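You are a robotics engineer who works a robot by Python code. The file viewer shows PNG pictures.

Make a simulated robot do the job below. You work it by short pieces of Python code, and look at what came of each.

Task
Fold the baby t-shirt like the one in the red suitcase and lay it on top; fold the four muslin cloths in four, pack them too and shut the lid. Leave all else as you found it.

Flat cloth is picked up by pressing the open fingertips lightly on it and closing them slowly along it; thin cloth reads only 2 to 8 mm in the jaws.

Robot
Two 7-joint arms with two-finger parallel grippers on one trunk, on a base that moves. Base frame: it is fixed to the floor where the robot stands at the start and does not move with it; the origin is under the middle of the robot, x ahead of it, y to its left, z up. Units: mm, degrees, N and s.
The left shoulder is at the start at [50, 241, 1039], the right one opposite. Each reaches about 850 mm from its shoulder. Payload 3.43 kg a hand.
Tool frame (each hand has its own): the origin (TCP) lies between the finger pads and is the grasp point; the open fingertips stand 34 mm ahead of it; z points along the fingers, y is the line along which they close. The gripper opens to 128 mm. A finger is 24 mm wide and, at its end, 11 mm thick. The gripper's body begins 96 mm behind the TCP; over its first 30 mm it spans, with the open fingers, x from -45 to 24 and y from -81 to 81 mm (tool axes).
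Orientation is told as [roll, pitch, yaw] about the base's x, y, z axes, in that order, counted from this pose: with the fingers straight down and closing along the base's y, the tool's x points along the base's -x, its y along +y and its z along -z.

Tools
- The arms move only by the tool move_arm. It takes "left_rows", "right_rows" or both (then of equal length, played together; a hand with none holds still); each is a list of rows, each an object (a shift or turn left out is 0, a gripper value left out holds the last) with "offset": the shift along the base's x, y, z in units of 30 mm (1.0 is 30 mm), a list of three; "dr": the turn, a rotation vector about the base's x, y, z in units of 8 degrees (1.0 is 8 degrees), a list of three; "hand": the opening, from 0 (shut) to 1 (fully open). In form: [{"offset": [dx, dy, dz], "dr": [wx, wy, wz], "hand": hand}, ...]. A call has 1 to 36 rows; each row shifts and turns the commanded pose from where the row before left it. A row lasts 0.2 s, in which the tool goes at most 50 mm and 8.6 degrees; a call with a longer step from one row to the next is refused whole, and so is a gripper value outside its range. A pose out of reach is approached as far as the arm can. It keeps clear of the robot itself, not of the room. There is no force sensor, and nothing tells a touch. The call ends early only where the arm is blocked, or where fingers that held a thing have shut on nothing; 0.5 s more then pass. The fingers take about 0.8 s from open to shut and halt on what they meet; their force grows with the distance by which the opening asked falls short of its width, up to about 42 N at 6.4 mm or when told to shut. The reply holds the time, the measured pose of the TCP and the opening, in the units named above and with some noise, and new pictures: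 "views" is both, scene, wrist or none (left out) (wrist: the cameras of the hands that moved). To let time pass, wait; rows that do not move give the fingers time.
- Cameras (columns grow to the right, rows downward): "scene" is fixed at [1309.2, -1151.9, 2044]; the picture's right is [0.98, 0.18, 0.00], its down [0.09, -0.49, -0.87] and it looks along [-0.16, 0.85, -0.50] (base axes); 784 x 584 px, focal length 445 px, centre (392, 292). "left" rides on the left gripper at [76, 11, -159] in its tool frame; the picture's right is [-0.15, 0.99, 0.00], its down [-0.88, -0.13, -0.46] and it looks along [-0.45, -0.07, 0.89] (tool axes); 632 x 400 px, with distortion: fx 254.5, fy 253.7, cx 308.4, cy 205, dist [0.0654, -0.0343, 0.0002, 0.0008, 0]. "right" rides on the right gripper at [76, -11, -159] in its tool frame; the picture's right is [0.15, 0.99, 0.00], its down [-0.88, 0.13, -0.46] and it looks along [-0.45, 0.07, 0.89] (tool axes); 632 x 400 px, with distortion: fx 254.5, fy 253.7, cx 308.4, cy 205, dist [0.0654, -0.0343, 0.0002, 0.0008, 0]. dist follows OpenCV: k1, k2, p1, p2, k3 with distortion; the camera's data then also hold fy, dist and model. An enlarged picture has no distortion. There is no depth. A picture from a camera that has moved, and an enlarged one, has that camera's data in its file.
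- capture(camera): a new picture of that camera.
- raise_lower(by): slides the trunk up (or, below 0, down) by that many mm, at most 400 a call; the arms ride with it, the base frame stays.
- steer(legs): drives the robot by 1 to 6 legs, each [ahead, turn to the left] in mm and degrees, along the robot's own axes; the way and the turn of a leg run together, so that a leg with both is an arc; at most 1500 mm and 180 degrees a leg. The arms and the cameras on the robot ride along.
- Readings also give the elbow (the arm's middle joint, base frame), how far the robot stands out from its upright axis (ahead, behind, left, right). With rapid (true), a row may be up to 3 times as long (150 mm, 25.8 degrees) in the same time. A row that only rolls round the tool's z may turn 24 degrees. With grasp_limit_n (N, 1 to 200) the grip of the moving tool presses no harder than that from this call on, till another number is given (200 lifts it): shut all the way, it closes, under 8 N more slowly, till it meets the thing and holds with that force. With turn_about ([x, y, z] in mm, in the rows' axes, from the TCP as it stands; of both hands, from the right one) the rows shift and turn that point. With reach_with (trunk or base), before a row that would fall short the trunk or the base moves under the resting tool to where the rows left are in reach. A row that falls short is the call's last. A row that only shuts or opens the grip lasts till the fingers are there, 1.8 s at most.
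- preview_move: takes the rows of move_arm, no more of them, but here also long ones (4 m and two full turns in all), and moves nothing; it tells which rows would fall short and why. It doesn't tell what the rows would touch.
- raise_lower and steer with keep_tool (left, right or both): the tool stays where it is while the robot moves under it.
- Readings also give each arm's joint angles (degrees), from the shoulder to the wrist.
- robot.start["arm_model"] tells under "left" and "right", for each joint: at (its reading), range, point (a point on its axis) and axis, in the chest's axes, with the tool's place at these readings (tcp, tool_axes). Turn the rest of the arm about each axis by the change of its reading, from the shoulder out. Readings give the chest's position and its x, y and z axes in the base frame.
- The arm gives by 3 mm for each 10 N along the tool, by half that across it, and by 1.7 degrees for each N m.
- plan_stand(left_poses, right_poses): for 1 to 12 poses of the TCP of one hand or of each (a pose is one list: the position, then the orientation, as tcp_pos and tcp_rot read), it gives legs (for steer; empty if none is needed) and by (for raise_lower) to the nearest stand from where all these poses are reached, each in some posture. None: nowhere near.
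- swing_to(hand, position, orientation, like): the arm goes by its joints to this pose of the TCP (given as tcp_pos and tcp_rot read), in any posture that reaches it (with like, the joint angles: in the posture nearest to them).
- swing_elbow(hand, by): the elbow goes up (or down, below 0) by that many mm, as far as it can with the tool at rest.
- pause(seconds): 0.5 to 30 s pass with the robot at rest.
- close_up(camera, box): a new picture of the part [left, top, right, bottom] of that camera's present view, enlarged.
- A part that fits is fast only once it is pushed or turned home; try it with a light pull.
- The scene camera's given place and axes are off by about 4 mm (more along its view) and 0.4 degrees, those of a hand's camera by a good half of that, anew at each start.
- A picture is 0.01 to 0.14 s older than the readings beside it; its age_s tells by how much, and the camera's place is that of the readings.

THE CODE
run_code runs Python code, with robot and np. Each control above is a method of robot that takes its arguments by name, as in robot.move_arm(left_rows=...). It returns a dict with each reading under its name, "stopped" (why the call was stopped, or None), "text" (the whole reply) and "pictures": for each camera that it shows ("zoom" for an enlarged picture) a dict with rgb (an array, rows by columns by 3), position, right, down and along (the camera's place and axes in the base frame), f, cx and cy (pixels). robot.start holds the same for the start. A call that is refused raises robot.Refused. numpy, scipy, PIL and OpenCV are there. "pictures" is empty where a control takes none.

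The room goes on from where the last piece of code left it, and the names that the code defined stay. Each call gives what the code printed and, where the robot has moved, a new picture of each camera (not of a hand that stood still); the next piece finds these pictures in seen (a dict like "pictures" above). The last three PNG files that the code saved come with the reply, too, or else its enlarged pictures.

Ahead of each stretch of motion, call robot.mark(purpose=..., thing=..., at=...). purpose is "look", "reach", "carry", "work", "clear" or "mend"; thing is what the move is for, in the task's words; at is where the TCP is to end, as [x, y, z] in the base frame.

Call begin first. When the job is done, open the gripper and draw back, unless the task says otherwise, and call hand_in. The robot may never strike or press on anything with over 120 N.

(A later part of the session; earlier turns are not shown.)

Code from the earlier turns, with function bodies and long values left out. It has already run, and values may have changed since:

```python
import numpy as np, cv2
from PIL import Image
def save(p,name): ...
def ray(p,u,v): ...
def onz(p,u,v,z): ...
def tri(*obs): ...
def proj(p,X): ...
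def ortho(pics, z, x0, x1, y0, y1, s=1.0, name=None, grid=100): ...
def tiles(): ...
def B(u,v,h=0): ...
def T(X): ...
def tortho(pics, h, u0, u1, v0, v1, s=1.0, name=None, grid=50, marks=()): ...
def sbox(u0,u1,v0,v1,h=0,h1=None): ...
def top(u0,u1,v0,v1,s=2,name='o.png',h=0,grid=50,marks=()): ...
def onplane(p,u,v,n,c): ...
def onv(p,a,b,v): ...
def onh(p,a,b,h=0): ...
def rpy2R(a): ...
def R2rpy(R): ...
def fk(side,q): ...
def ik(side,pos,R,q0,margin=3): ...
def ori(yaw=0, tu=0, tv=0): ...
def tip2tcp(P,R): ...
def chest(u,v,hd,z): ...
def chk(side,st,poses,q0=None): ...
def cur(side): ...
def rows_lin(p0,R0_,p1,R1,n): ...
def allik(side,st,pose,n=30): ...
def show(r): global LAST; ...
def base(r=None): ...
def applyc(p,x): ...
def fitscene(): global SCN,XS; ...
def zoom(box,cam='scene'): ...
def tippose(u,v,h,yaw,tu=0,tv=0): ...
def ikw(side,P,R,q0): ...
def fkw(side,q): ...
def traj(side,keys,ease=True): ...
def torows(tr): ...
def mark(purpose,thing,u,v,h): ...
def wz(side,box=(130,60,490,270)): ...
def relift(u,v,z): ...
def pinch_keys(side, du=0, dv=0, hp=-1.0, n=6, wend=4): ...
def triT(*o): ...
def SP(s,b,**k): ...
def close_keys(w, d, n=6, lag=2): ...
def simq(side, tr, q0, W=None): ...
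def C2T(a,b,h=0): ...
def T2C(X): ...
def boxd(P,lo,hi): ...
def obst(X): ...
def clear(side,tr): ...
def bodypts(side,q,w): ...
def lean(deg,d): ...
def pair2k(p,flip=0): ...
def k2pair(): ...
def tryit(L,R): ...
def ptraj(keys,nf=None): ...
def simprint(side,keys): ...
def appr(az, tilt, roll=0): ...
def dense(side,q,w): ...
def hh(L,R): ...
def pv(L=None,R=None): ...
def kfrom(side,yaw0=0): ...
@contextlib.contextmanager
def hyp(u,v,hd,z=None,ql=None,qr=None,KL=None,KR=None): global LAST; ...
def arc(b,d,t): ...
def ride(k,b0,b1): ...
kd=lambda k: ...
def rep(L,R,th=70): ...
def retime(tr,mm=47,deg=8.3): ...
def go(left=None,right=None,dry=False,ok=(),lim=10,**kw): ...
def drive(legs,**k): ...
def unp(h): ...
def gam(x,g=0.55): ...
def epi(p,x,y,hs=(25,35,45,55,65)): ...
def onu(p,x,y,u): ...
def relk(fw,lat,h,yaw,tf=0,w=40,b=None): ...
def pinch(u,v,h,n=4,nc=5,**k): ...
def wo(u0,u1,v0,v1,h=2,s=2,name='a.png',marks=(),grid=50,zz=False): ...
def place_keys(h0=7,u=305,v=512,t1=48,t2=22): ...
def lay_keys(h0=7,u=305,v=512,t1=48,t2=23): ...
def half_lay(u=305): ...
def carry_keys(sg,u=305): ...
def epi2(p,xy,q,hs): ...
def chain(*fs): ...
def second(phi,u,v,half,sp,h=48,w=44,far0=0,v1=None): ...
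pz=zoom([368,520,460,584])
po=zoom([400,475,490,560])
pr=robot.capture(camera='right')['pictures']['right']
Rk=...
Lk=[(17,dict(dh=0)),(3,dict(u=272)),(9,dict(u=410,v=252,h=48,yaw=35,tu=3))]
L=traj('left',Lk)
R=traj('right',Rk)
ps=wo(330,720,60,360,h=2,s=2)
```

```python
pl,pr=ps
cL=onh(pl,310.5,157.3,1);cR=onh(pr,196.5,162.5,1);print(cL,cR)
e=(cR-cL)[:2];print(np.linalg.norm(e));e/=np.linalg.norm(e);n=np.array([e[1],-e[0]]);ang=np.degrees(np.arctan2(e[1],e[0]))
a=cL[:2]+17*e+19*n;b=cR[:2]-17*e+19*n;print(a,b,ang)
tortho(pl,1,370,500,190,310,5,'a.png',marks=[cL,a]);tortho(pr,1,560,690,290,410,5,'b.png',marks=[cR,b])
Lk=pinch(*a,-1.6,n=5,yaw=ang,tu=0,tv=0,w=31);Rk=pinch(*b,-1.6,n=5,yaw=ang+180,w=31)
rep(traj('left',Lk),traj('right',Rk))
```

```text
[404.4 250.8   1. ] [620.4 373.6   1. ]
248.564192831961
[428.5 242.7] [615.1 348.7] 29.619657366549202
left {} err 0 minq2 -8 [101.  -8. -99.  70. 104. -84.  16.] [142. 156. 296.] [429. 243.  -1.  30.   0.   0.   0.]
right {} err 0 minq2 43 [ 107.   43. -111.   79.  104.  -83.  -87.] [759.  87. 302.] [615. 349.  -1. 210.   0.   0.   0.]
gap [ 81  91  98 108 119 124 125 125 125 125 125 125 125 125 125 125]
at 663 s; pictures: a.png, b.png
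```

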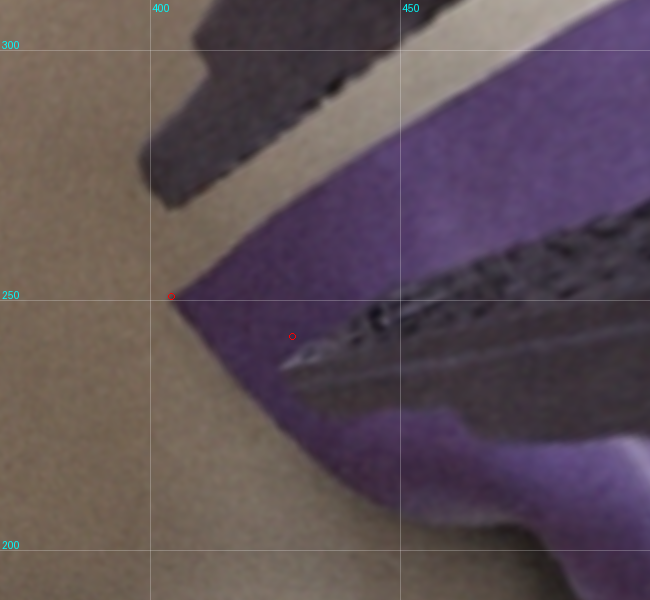

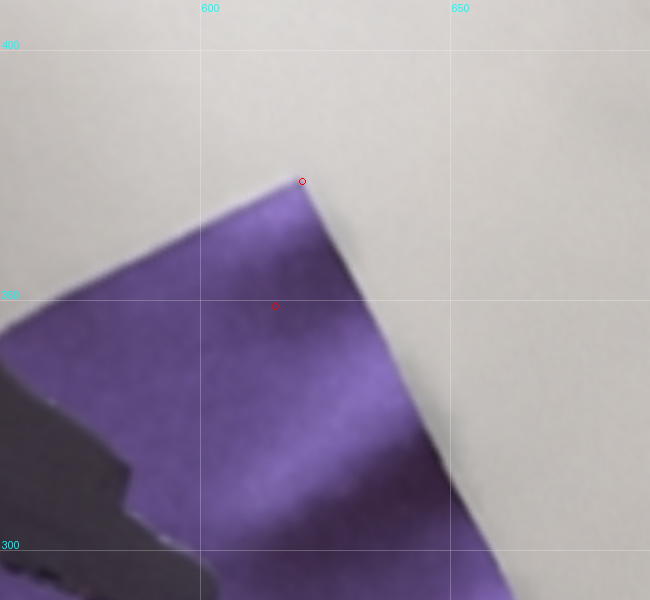

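```python
def pinch(u,v,h,n=4,nc=5,**k): return [(n,dict(u=u,v=v,h=h+13,**k)),(2,dict(h=h)),(1,dict(dh=0)),(nc,dict(w=0,dh=.8)),(2,dict(dh=.7))]
Lk=pinch(429.5,245,-1.6,n=5,yaw=34,tu=0,tv=0,w=31);Rk=pinch(*b,-1.6,n=5,yaw=208,w=31)
mark('reach','purple muslin cloth',522,297,-1)
r=go(Lk,Rk)
a=zoom([200,90,420,240],'left');b=zoom([200,90,420,240],'right')
Image.fromarray(np.hstack([gam(a['rgb'],.6),gam(b['rgb'],.6)])).save('b.png')
```

```text
t 672.9 stopped None
  l tip [429.4 243.9   1.8] w 0.0 elb [142. 156. 295.] q [101  -8 -98  70 104 -84  21]
  r tip [614.9 349.1   1.8] w 2.3 elb [757.  88. 301.] q [ 106   43 -111   78  104  -84  -86]
  err l [-0.1 -1.1  1.9  0.2  0.3 -0.1]
  err r [-0.2  0.4  1.9  0.2  0.2 -0.2]
at 673 s; pictures: scene, right, left, b.png
```

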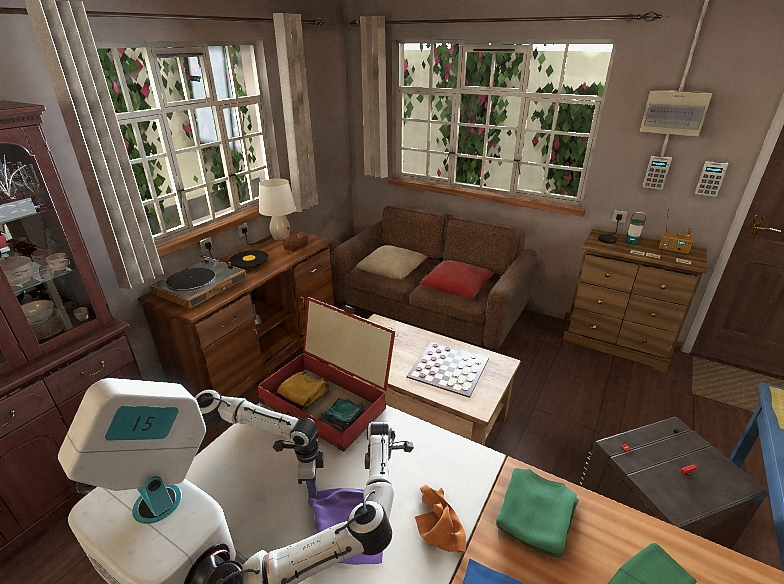

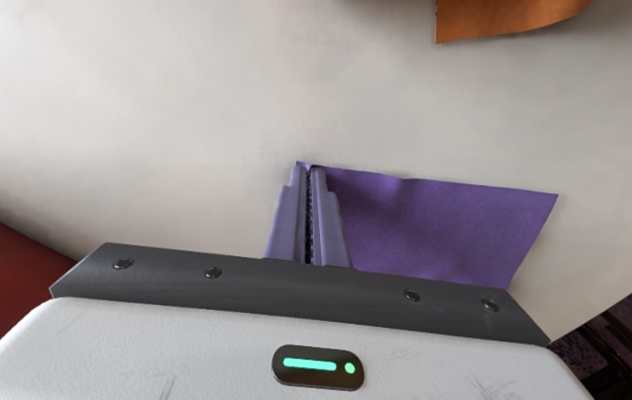

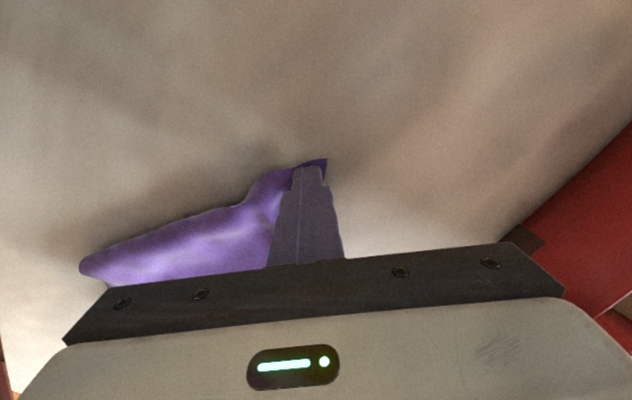

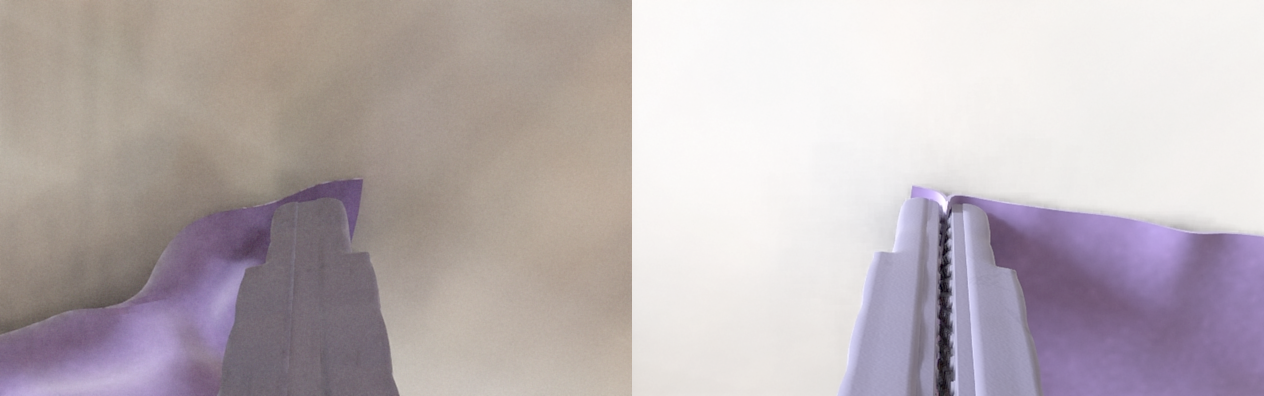

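```python
pl=seen['left'];tortho(pl,1,370,500,190,310,5,'a.png')
c=onh(pl,327,159,1);print(c)
a=c[:2]+17*np.array([.81,.59])+24*np.array([.59,-.81]);print(a)
Lk=[(2,dict(h=9)),(3,dict(u=a[0],v=a[1],w=40,h=10)),(1,dict(dh=-1)),(2,dict(h=-2.2)),(1,dict(dh=0)),(7,dict(w=0,dh=1.0)),(2,dict(dh=.9))]
mark('mend','purple muslin cloth',*a,-2)
r=go(Lk,[(3,dict(h=4))])
a=zoom([200,90,420,240],'left');Image.fromarray(gam(a['rgb'],.6)).save('b.png')
```

```text
[406.  249.7   1. ]
[433.9 240.3]
t 678.4 stopped None
  l tip [433.9 239.    1.6] w 8.4 elb [145. 155. 297.] q [101  -9 -99  70 104 -84  21]
  r tip [615.4 348.8   3.7] w 2.3 elb [758.  87. 302.] q [ 107   43 -111   78  104  -84  -86]
  err l [ 0.1 -1.2  1.9 -0.   0.5 -0.2]
  err r [ 0.3  0.1 -0.3  0.1  0.2 -0.2]
at 678 s; pictures: scene, left, a.png, b.png
```

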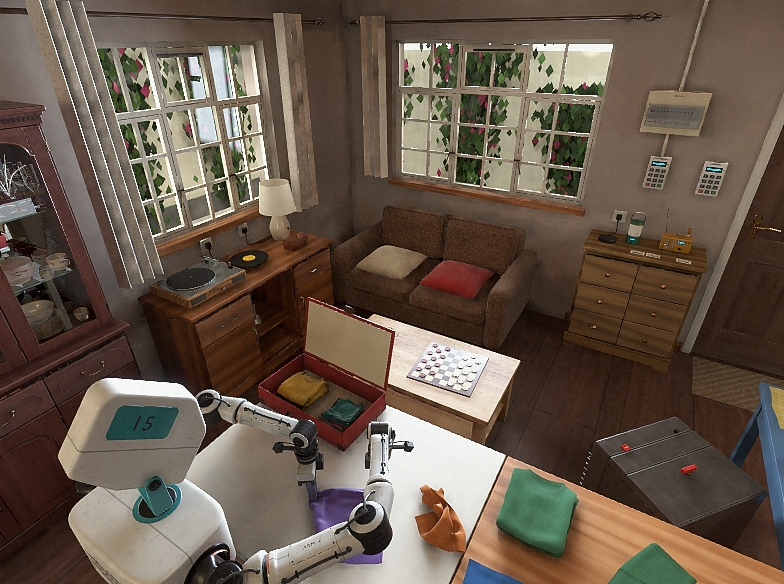

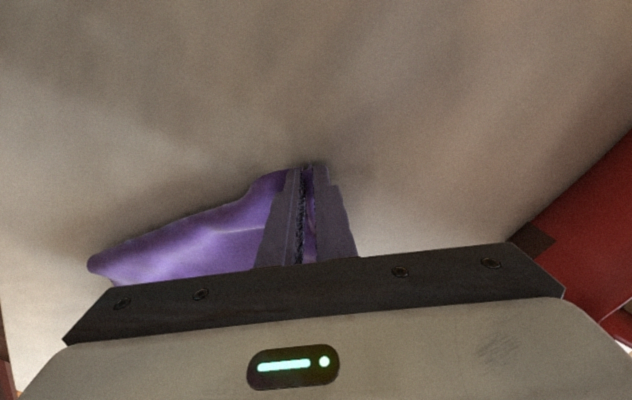

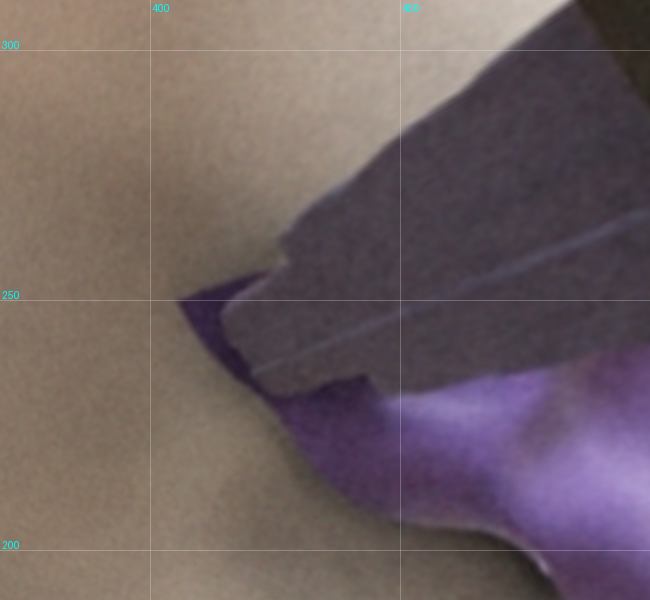

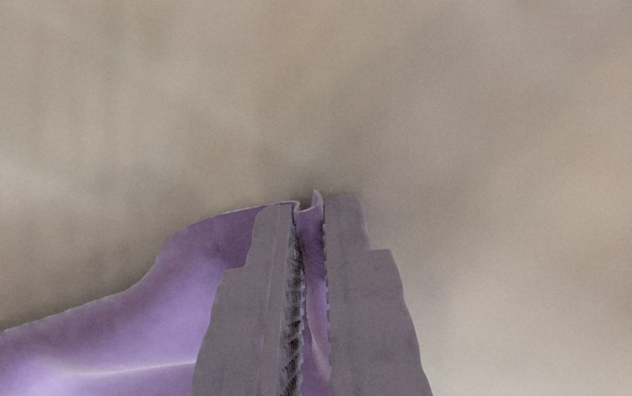

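```python
print(k2pair())
L,R=chain(lambda:([(3,dict(h=4))],[(3,dict(h=5))]),
          lambda:ptraj([(5,dict(u=490,v=290,h=105,phi=204,half=104.5,tilt=3)),(9,dict(u=308,v=325,h=256,phi=180,half=104.5,splay=3,tilt=16))]))
rep(L,R)
mark('work','purple muslin cloth',308,325,256)
r=go(L,R)
p=zoom([235,370,345,490]);Image.fromarray(gam(p['rgb'],.7)).save('c.png')
a=zoom([200,70,420,250],'left');b=zoom([200,70,420,250],'right')
Image.fromarray(np.hstack([gam(a['rgb'],.6),gam(b['rgb'],.6)])).save('b.png')
```

```text
[524.5 294.5   1.8 210.9 105.6   0.    0.    0. ]
left {} err 0 minq2 -9 [ 122.   26.  -85.   80.  104. -102.  -33.] [-40. 100. 392.] [203. 325. 256.   0.   3.  16.   0.]
right {} err 0 minq2 22 [ 131.   22. -100.   78.  115.  -92.  -35.] [659.  79. 432.] [412. 325. 256. 180.  -3.  16.   0.]
gap [119 118 118 118 118 118 118 117 118 118 120 122 124 126 128 130 131 132]
t 682.3 stopped None
  l tip [202.5 324.1 255.2] w 8.4 elb [-40. 102. 390.] q [ 121   26  -84   80  103 -102  -33]
  r tip [412.5 324.7 255.4] w 2.3 elb [658.  78. 434.] q [ 132   22 -101   78  116  -92  -35]
  err l [-1.  -0.9 -0.8  0.2 -0.2 -0. ]
  err r [ 0.  -0.3 -0.6  0.1  0.1 -0.1]
at 683 s; pictures: scene, right, left, c.png, b.png
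```

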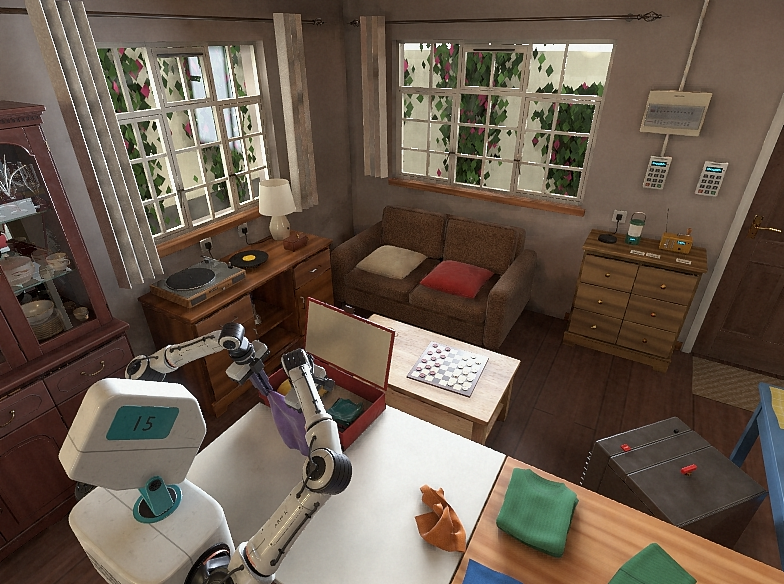

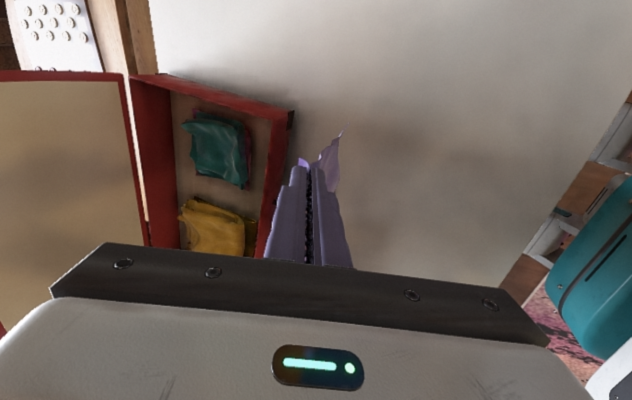

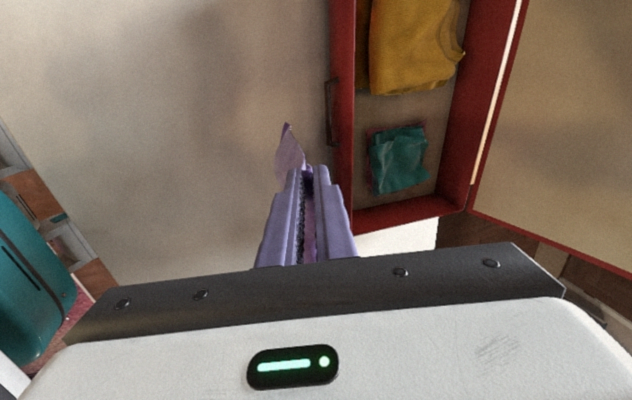

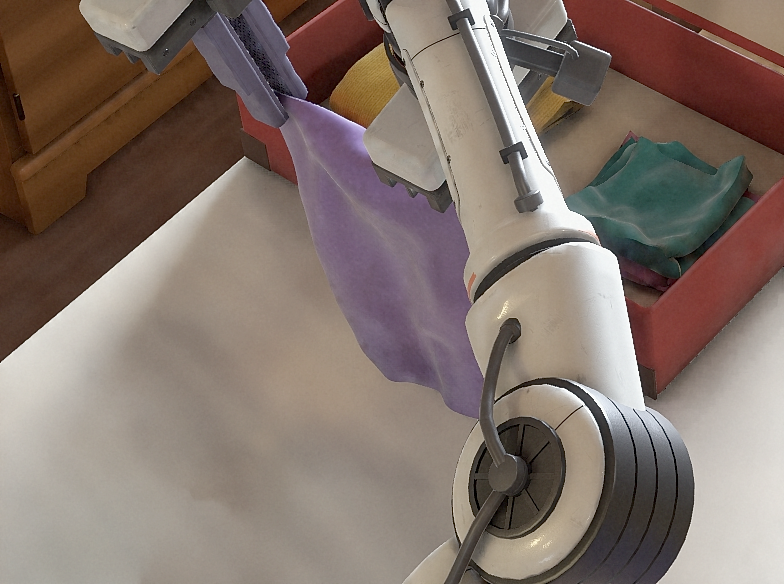

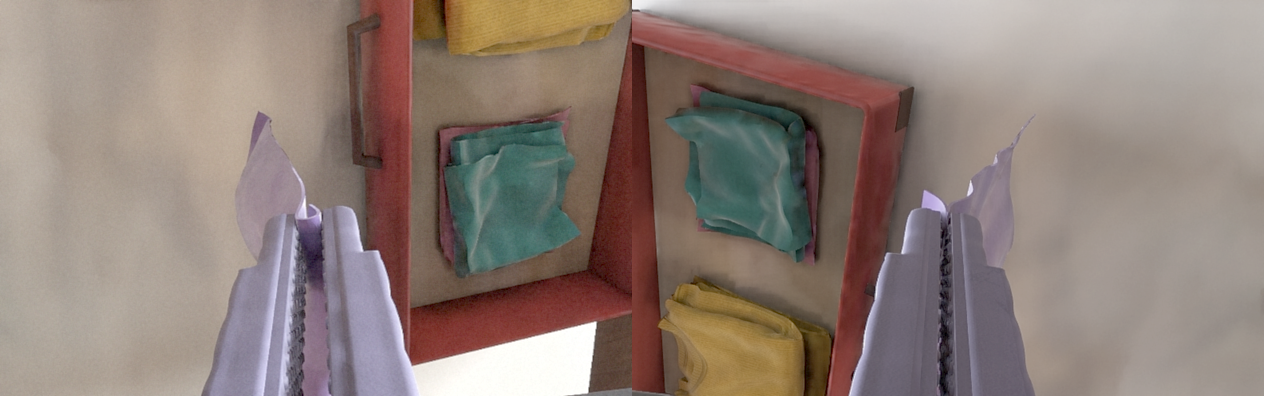

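```python
L,R=ptraj([(3,dict(v=314,h=224,tilt=14)),(2,dict(v=284,h=201,tilt=12)),(6,dict(u=308,v=172,h=102,tilt=2))])
mark('work','purple muslin cloth',308,172,102)
r=go(L,R)
ps=wo(140,470,120,360,h=2,s=2.4)
p=zoom([235,440,335,515]);Image.fromarray(gam(p['rgb'],.7)).save('c.png')
```

```text
t 686.1 stopped None
  l tip [203.2 170.4 100.5] w 8.4 elb [-101.   94.  332.] q [111  39 -88 118 110 -93 -10]
  r tip [412.5 172.  101.2] w 2.3 elb [714.  77. 395.] q [ 126   33 -104  116  118  -80  -13]
  err l [-0.3 -1.6 -1.5  0.  -0.1 -0.3]
  err r [ 0.   0.  -0.8 -0.3 -0.1  0. ]
at 686 s; pictures: scene, right, left, a.png, c.png
```

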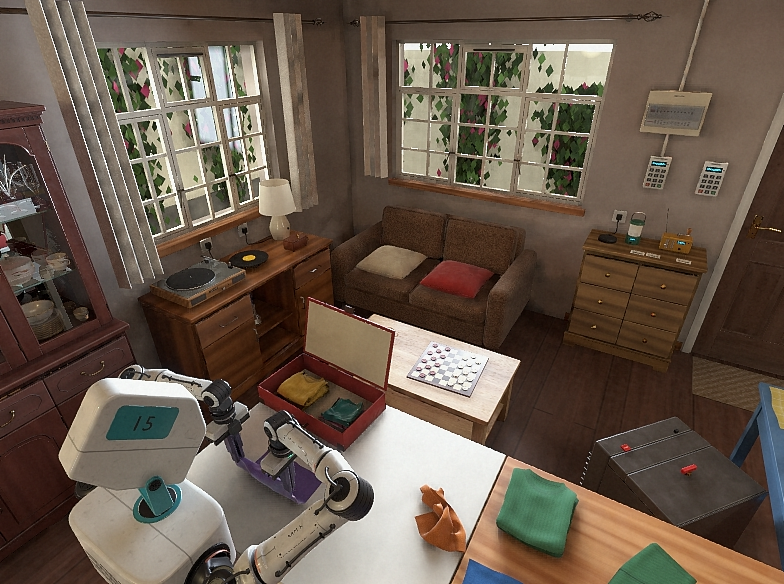

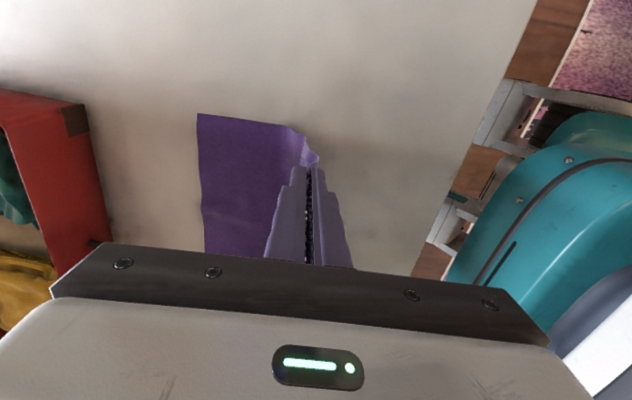

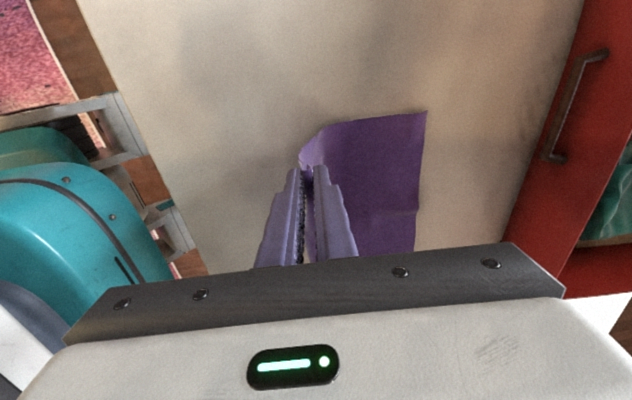

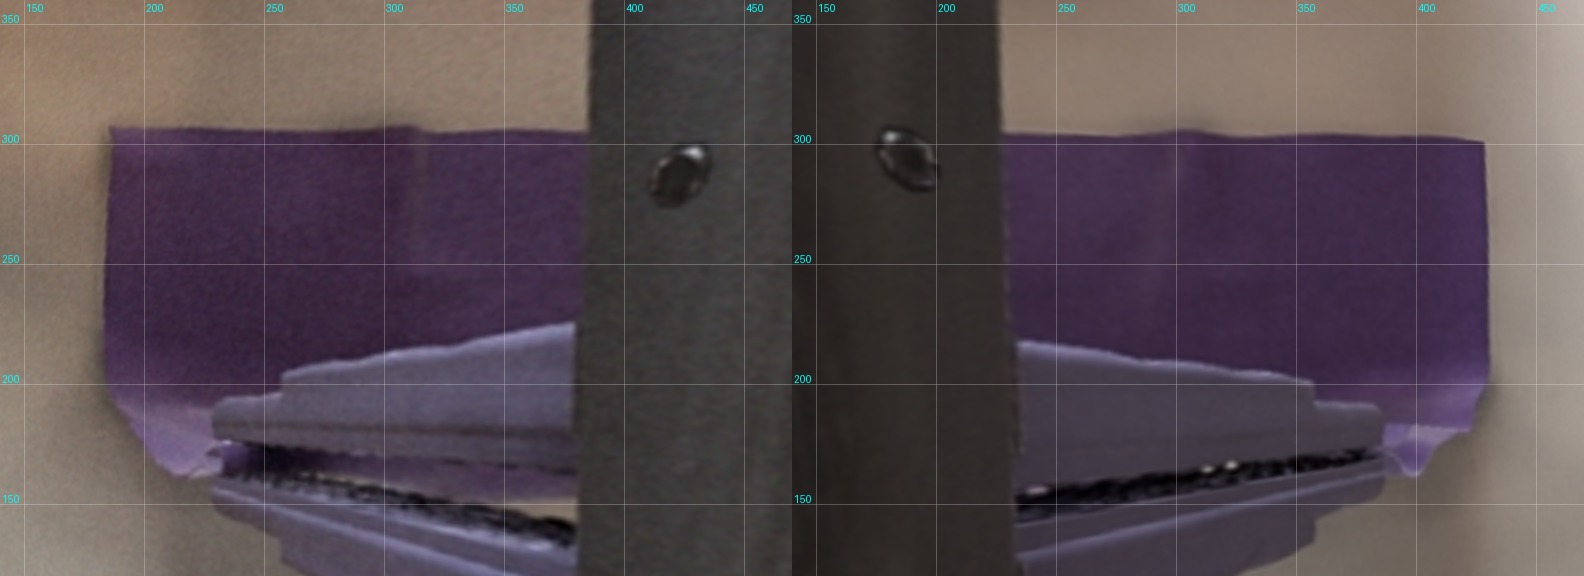

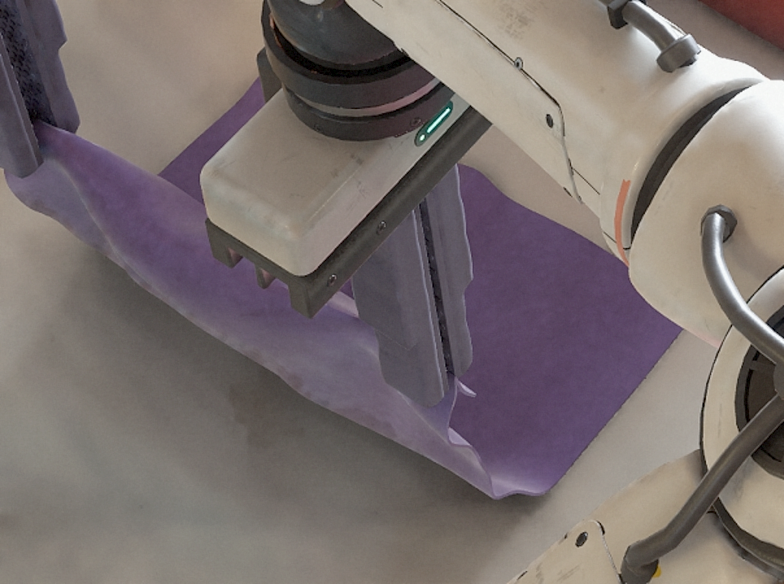

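```python
L,R=ptraj([(4,dict(u=307,v=206,h=63,tilt=-4)),(4,dict(v=249,h=13,tilt=-10))])
mark('work','purple muslin cloth',307,249,13)
r=go(L,R)
ps=wo(140,470,120,360,h=3,s=2.4)
p=top(150,470,130,350,s=2.6,name='c.png',h=3)
```

```text
t 688.2 stopped None
  l tip [201.6 248.   11.9] w 8.4 elb [-65. 131. 278.] q [ 98  31 -95  92 107 -92 -29]
  r tip [411.7 249.1  13. ] w 2.3 elb [674. 131. 329.] q [ 109   25 -110   90  118  -82  -32]
  err l [-0.9 -1.  -1.1 -0.1  0.   0. ]
  err r [ 0.2  0.1 -0.  -0.  -0.2  0.1]
at 688 s; pictures: scene, right, left, a.png, c.png
```

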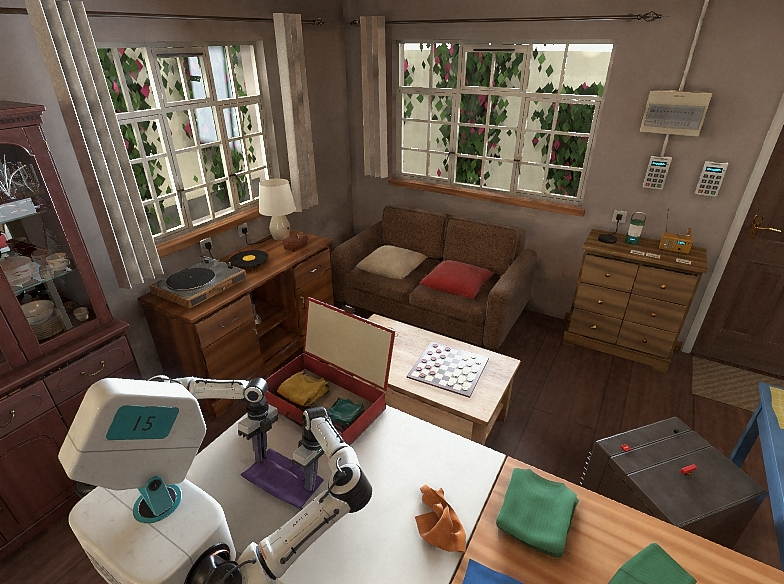

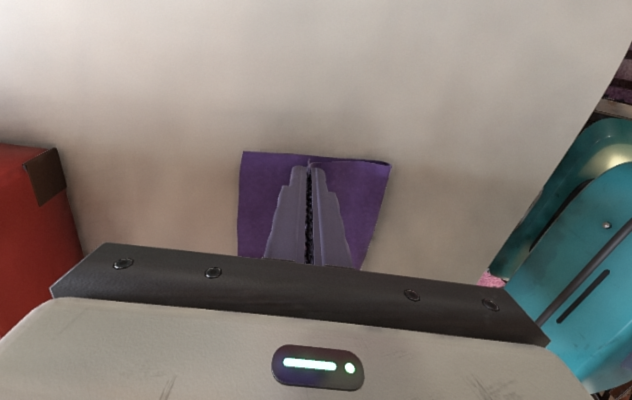

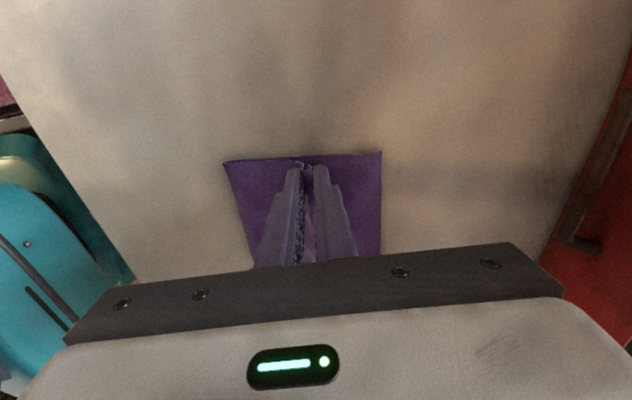

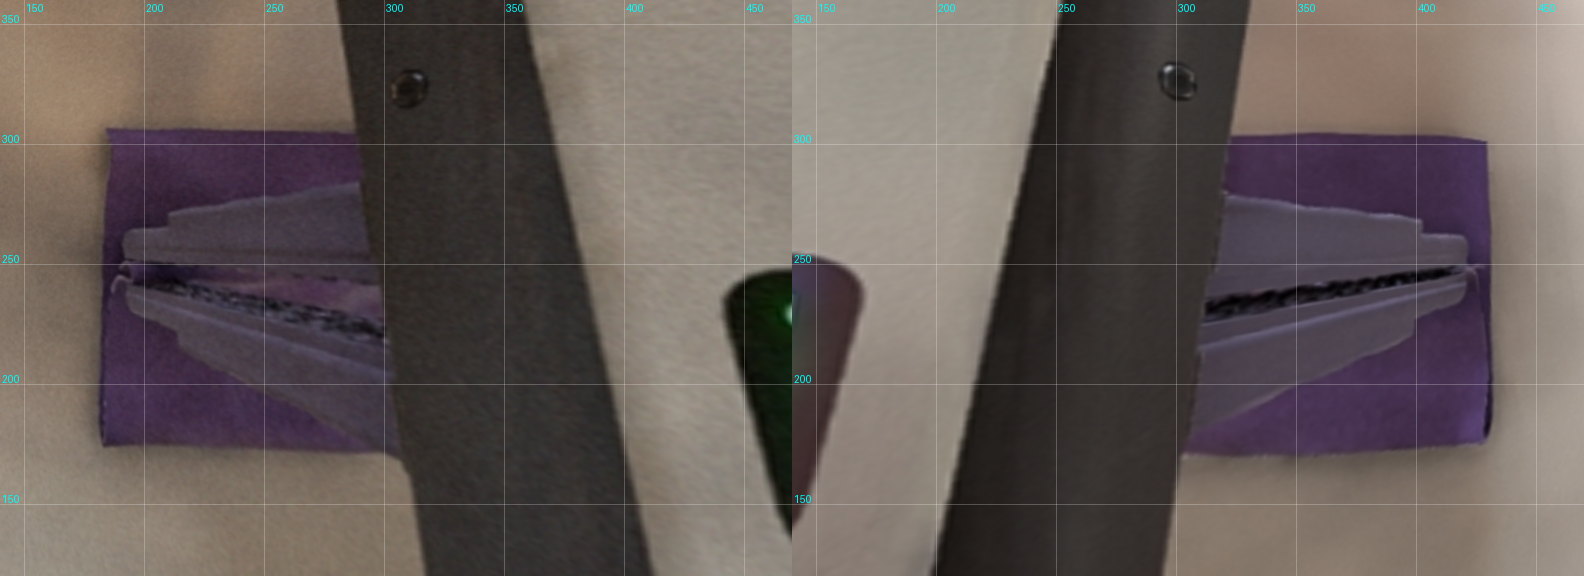

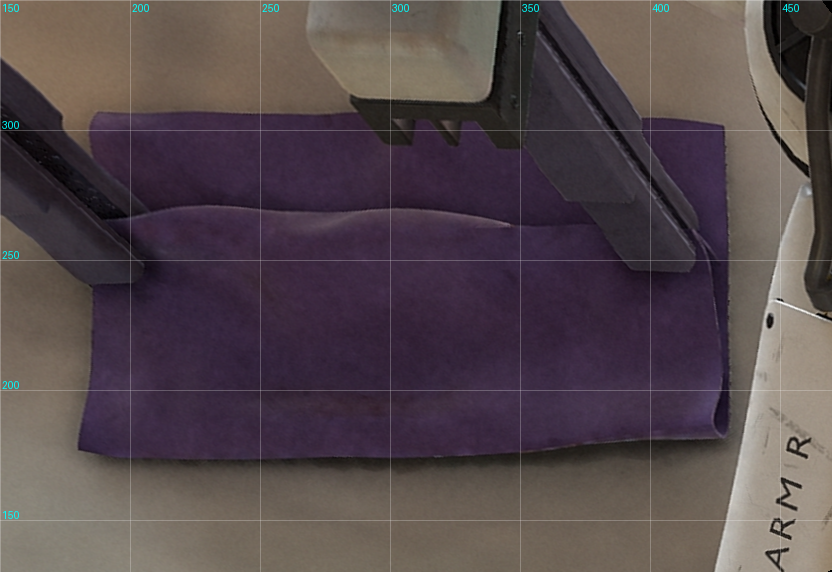

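```python
L,R=chain(lambda:ptraj([(2,dict(v=258,h=11)),(2,dict(w=20,dv=2,h=12)),(1,dict(dv=1)),(2,dict(dv=8,h=17)),(2,dict(dv=8,h=52,tilt=-6))]),
          lambda:second(270,306,246,53,1.5,far0=0,w=40,v1=260))
rep(L,R)
mark('work','purple muslin cloth',306,246,48)
r=go(L,R)
ps=wo(140,470,130,350,h=2,s=2.4)
a=zoom([150,80,470,280],'left');b=zoom([150,80,470,280],'right')
Image.fromarray(np.hstack([gam(a['rgb'],.6),gam(b['rgb'],.6)])).save('b.png')
```

```text
left {} err 0 minq2 16 [112.  16. -99. 105. 107. -82.  86.] [ 10. 138. 353.] [306. 193.  48.  90.   0.   3.  40.]
right {} err 0 minq2 5 [ 106.    5.  -99.   72.  108.  -88. -115.] [570. 155. 324.] [306. 299.  48. 270.  -0.   0.  40.]
gap [132 132 132 132 132 132 132 132 132 133 127 119 109  98  86  76  67  60
  52  44  36  30  25  22]
t 698.2 stopped None
  l tip [305.3 192.1  47.1] w 40.3 elb [  9. 138. 352.] q [112  17 -99 106 107 -82  87]
  r tip [306.1 299.   47.5] w 40.3 elb [570. 156. 321.] q [ 106    5  -99   72  107  -88 -115]
  err l [-0.7 -0.9 -0.9 -0.2  0.1  0.3]
  err r [ 0.1 -0.  -0.5  0.1  0.1 -0.2]
at 698 s; pictures: scene, right, left, a.png, b.png
```

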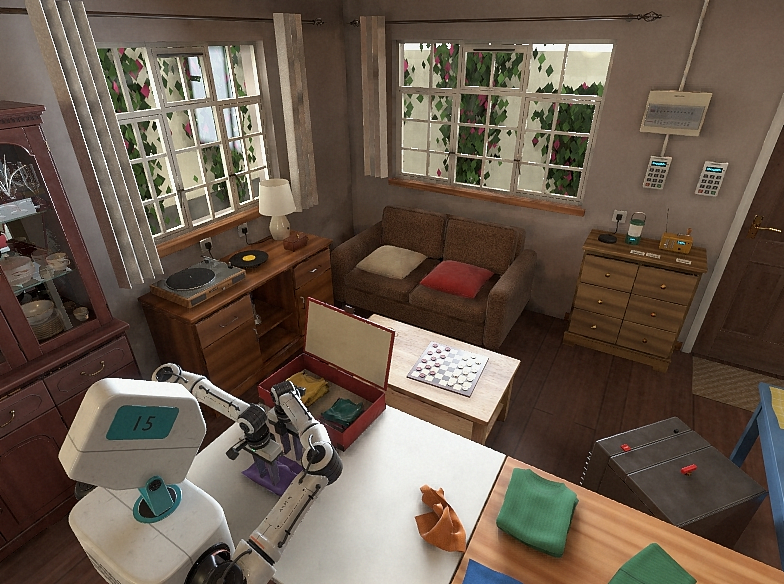

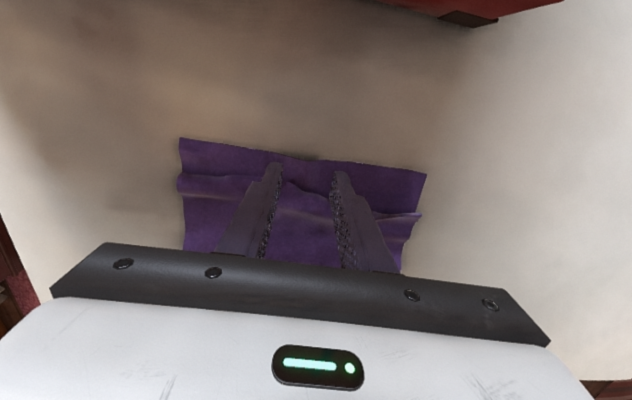

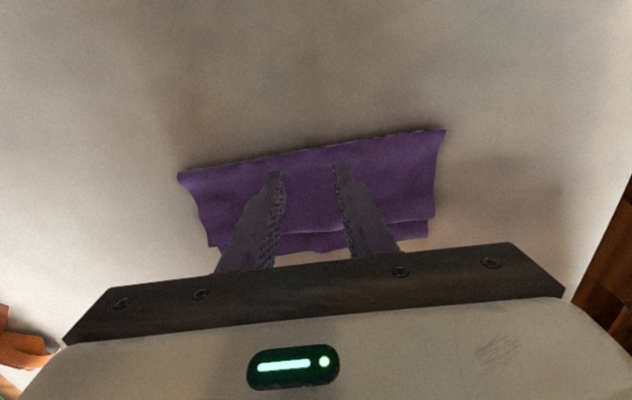

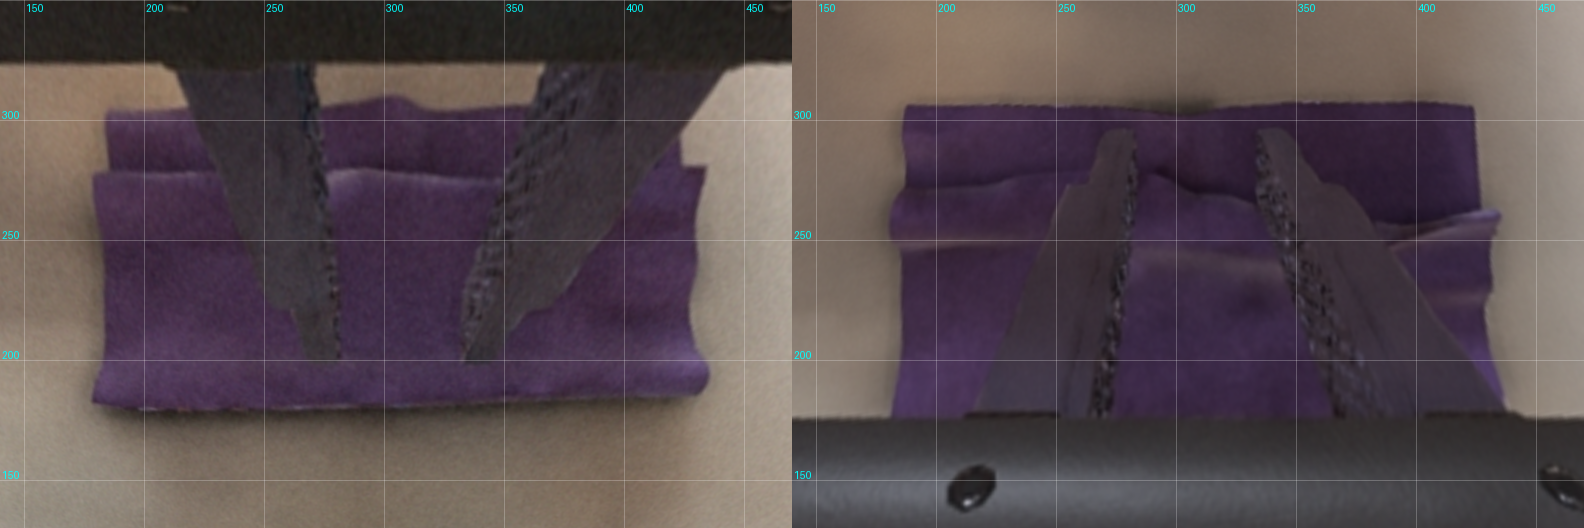

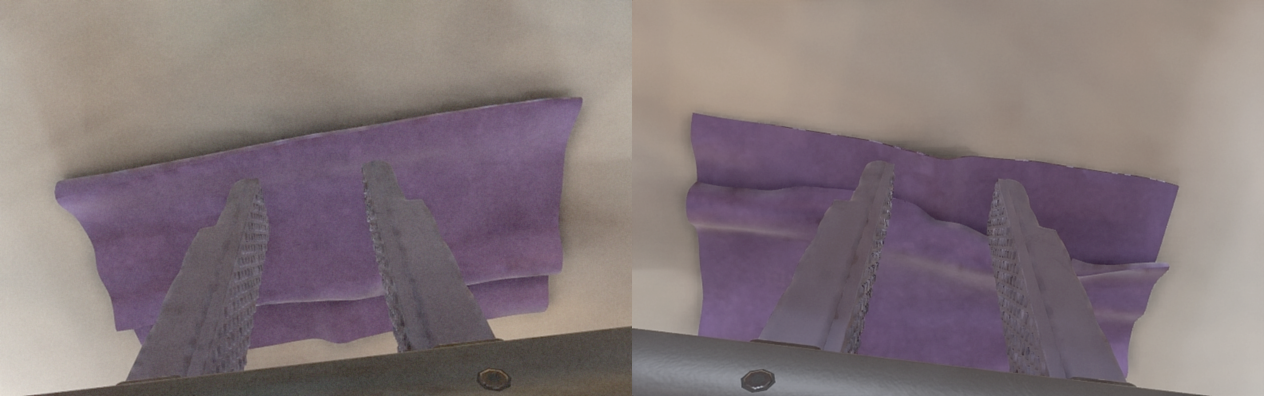

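```python
a=zoom([340,165,440,250],'right');b=zoom([165,135,265,220],'right')
Image.fromarray(np.hstack([gam(b['rgb'],.45),gam(a['rgb'],.45)])).save('b.png')
a=zoom([165,160,265,260],'left');b=zoom([355,160,455,260],'left')
Image.fromarray(np.hstack([gam(b['rgb'],.45),gam(a['rgb'],.45)])).save('a.png')
p=zoom([235,445,315,505]);Image.fromarray(gam(p['rgb'],.6)).save('c.png')
```

```text
at 698 s; pictures: b.png, a.png, c.png
```

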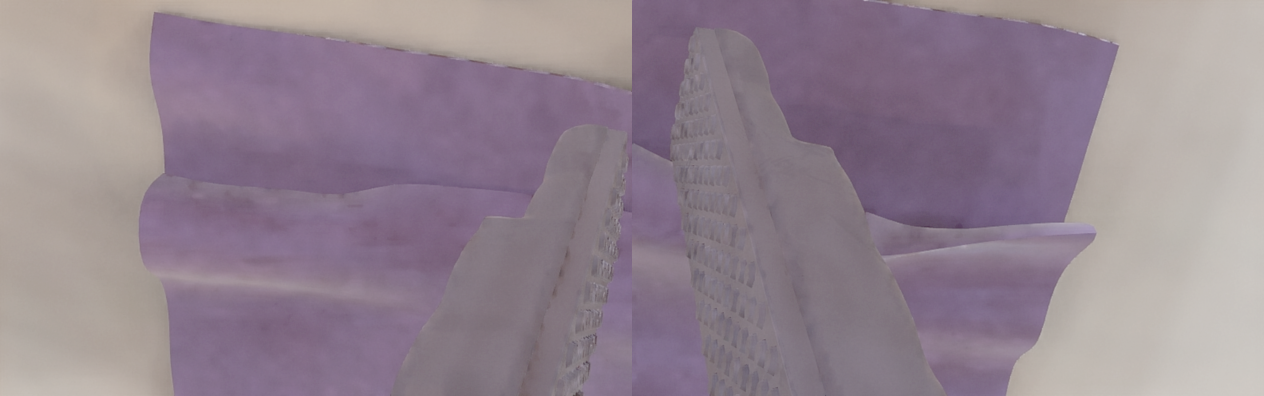

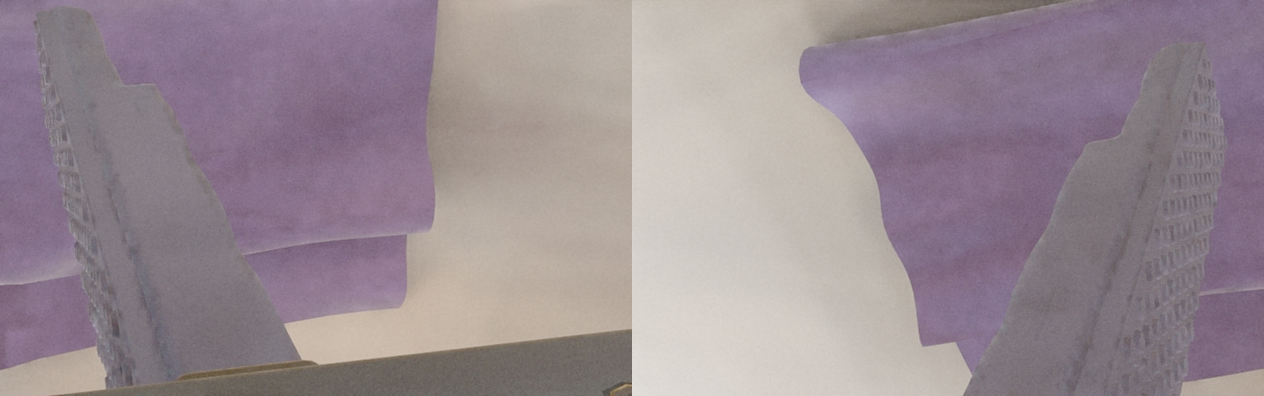

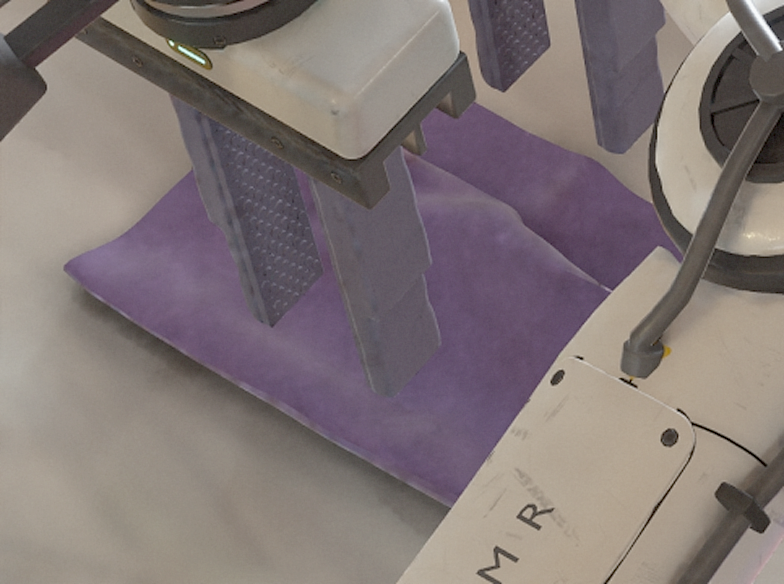

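```python
Rk=[(4,dict(u=305,v=298,h=14,w=40)),(2,dict(h=3)),(1,dict(h=-1.5)),(1,dict(dh=0)),(6,dict(w=0,dh=.8)),(2,dict(dh=.7))]
Lk=[(4,dict(u=307,v=184,h=16,w=40,tv=3)),(2,dict(v=191,h=4)),(1,dict(h=-.5)),(1,dict(dh=0)),(6,dict(w=0,dh=.8)),(2,dict(dh=.7))]
hh(Lk,Rk)
mark('reach','purple muslin cloth',306,245,0)
r=go(Lk,Rk)
ps=wo(140,470,130,350,h=2,s=2.4)
a=zoom([150,80,470,280],'left');b=zoom([150,80,470,280],'right')
Image.fromarray(np.hstack([gam(a['rgb'],.6),gam(b['rgb'],.5)])).save('b.png')
```

```text
gap [22 24 26 28 29 26 23 23 23 23 23 23 23 23 23 23 23]
t 708.6 stopped None
  l tip [307.  190.8   3.4] w 8.4 elb [ 11. 147. 330.] q [ 108   16 -102  108  101  -78   89]
  r tip [304.7 298.3   1.7] w 2.3 elb [568. 161. 301.] q [ 102    5 -102   74  104  -84 -114]
  err l [ 0.  -0.2  2.4 -0.   0.5  0.4]
  err r [-0.3  0.3  1.7  0.2  0.3  0. ]
at 709 s; pictures: scene, right, left, a.png, b.png
```

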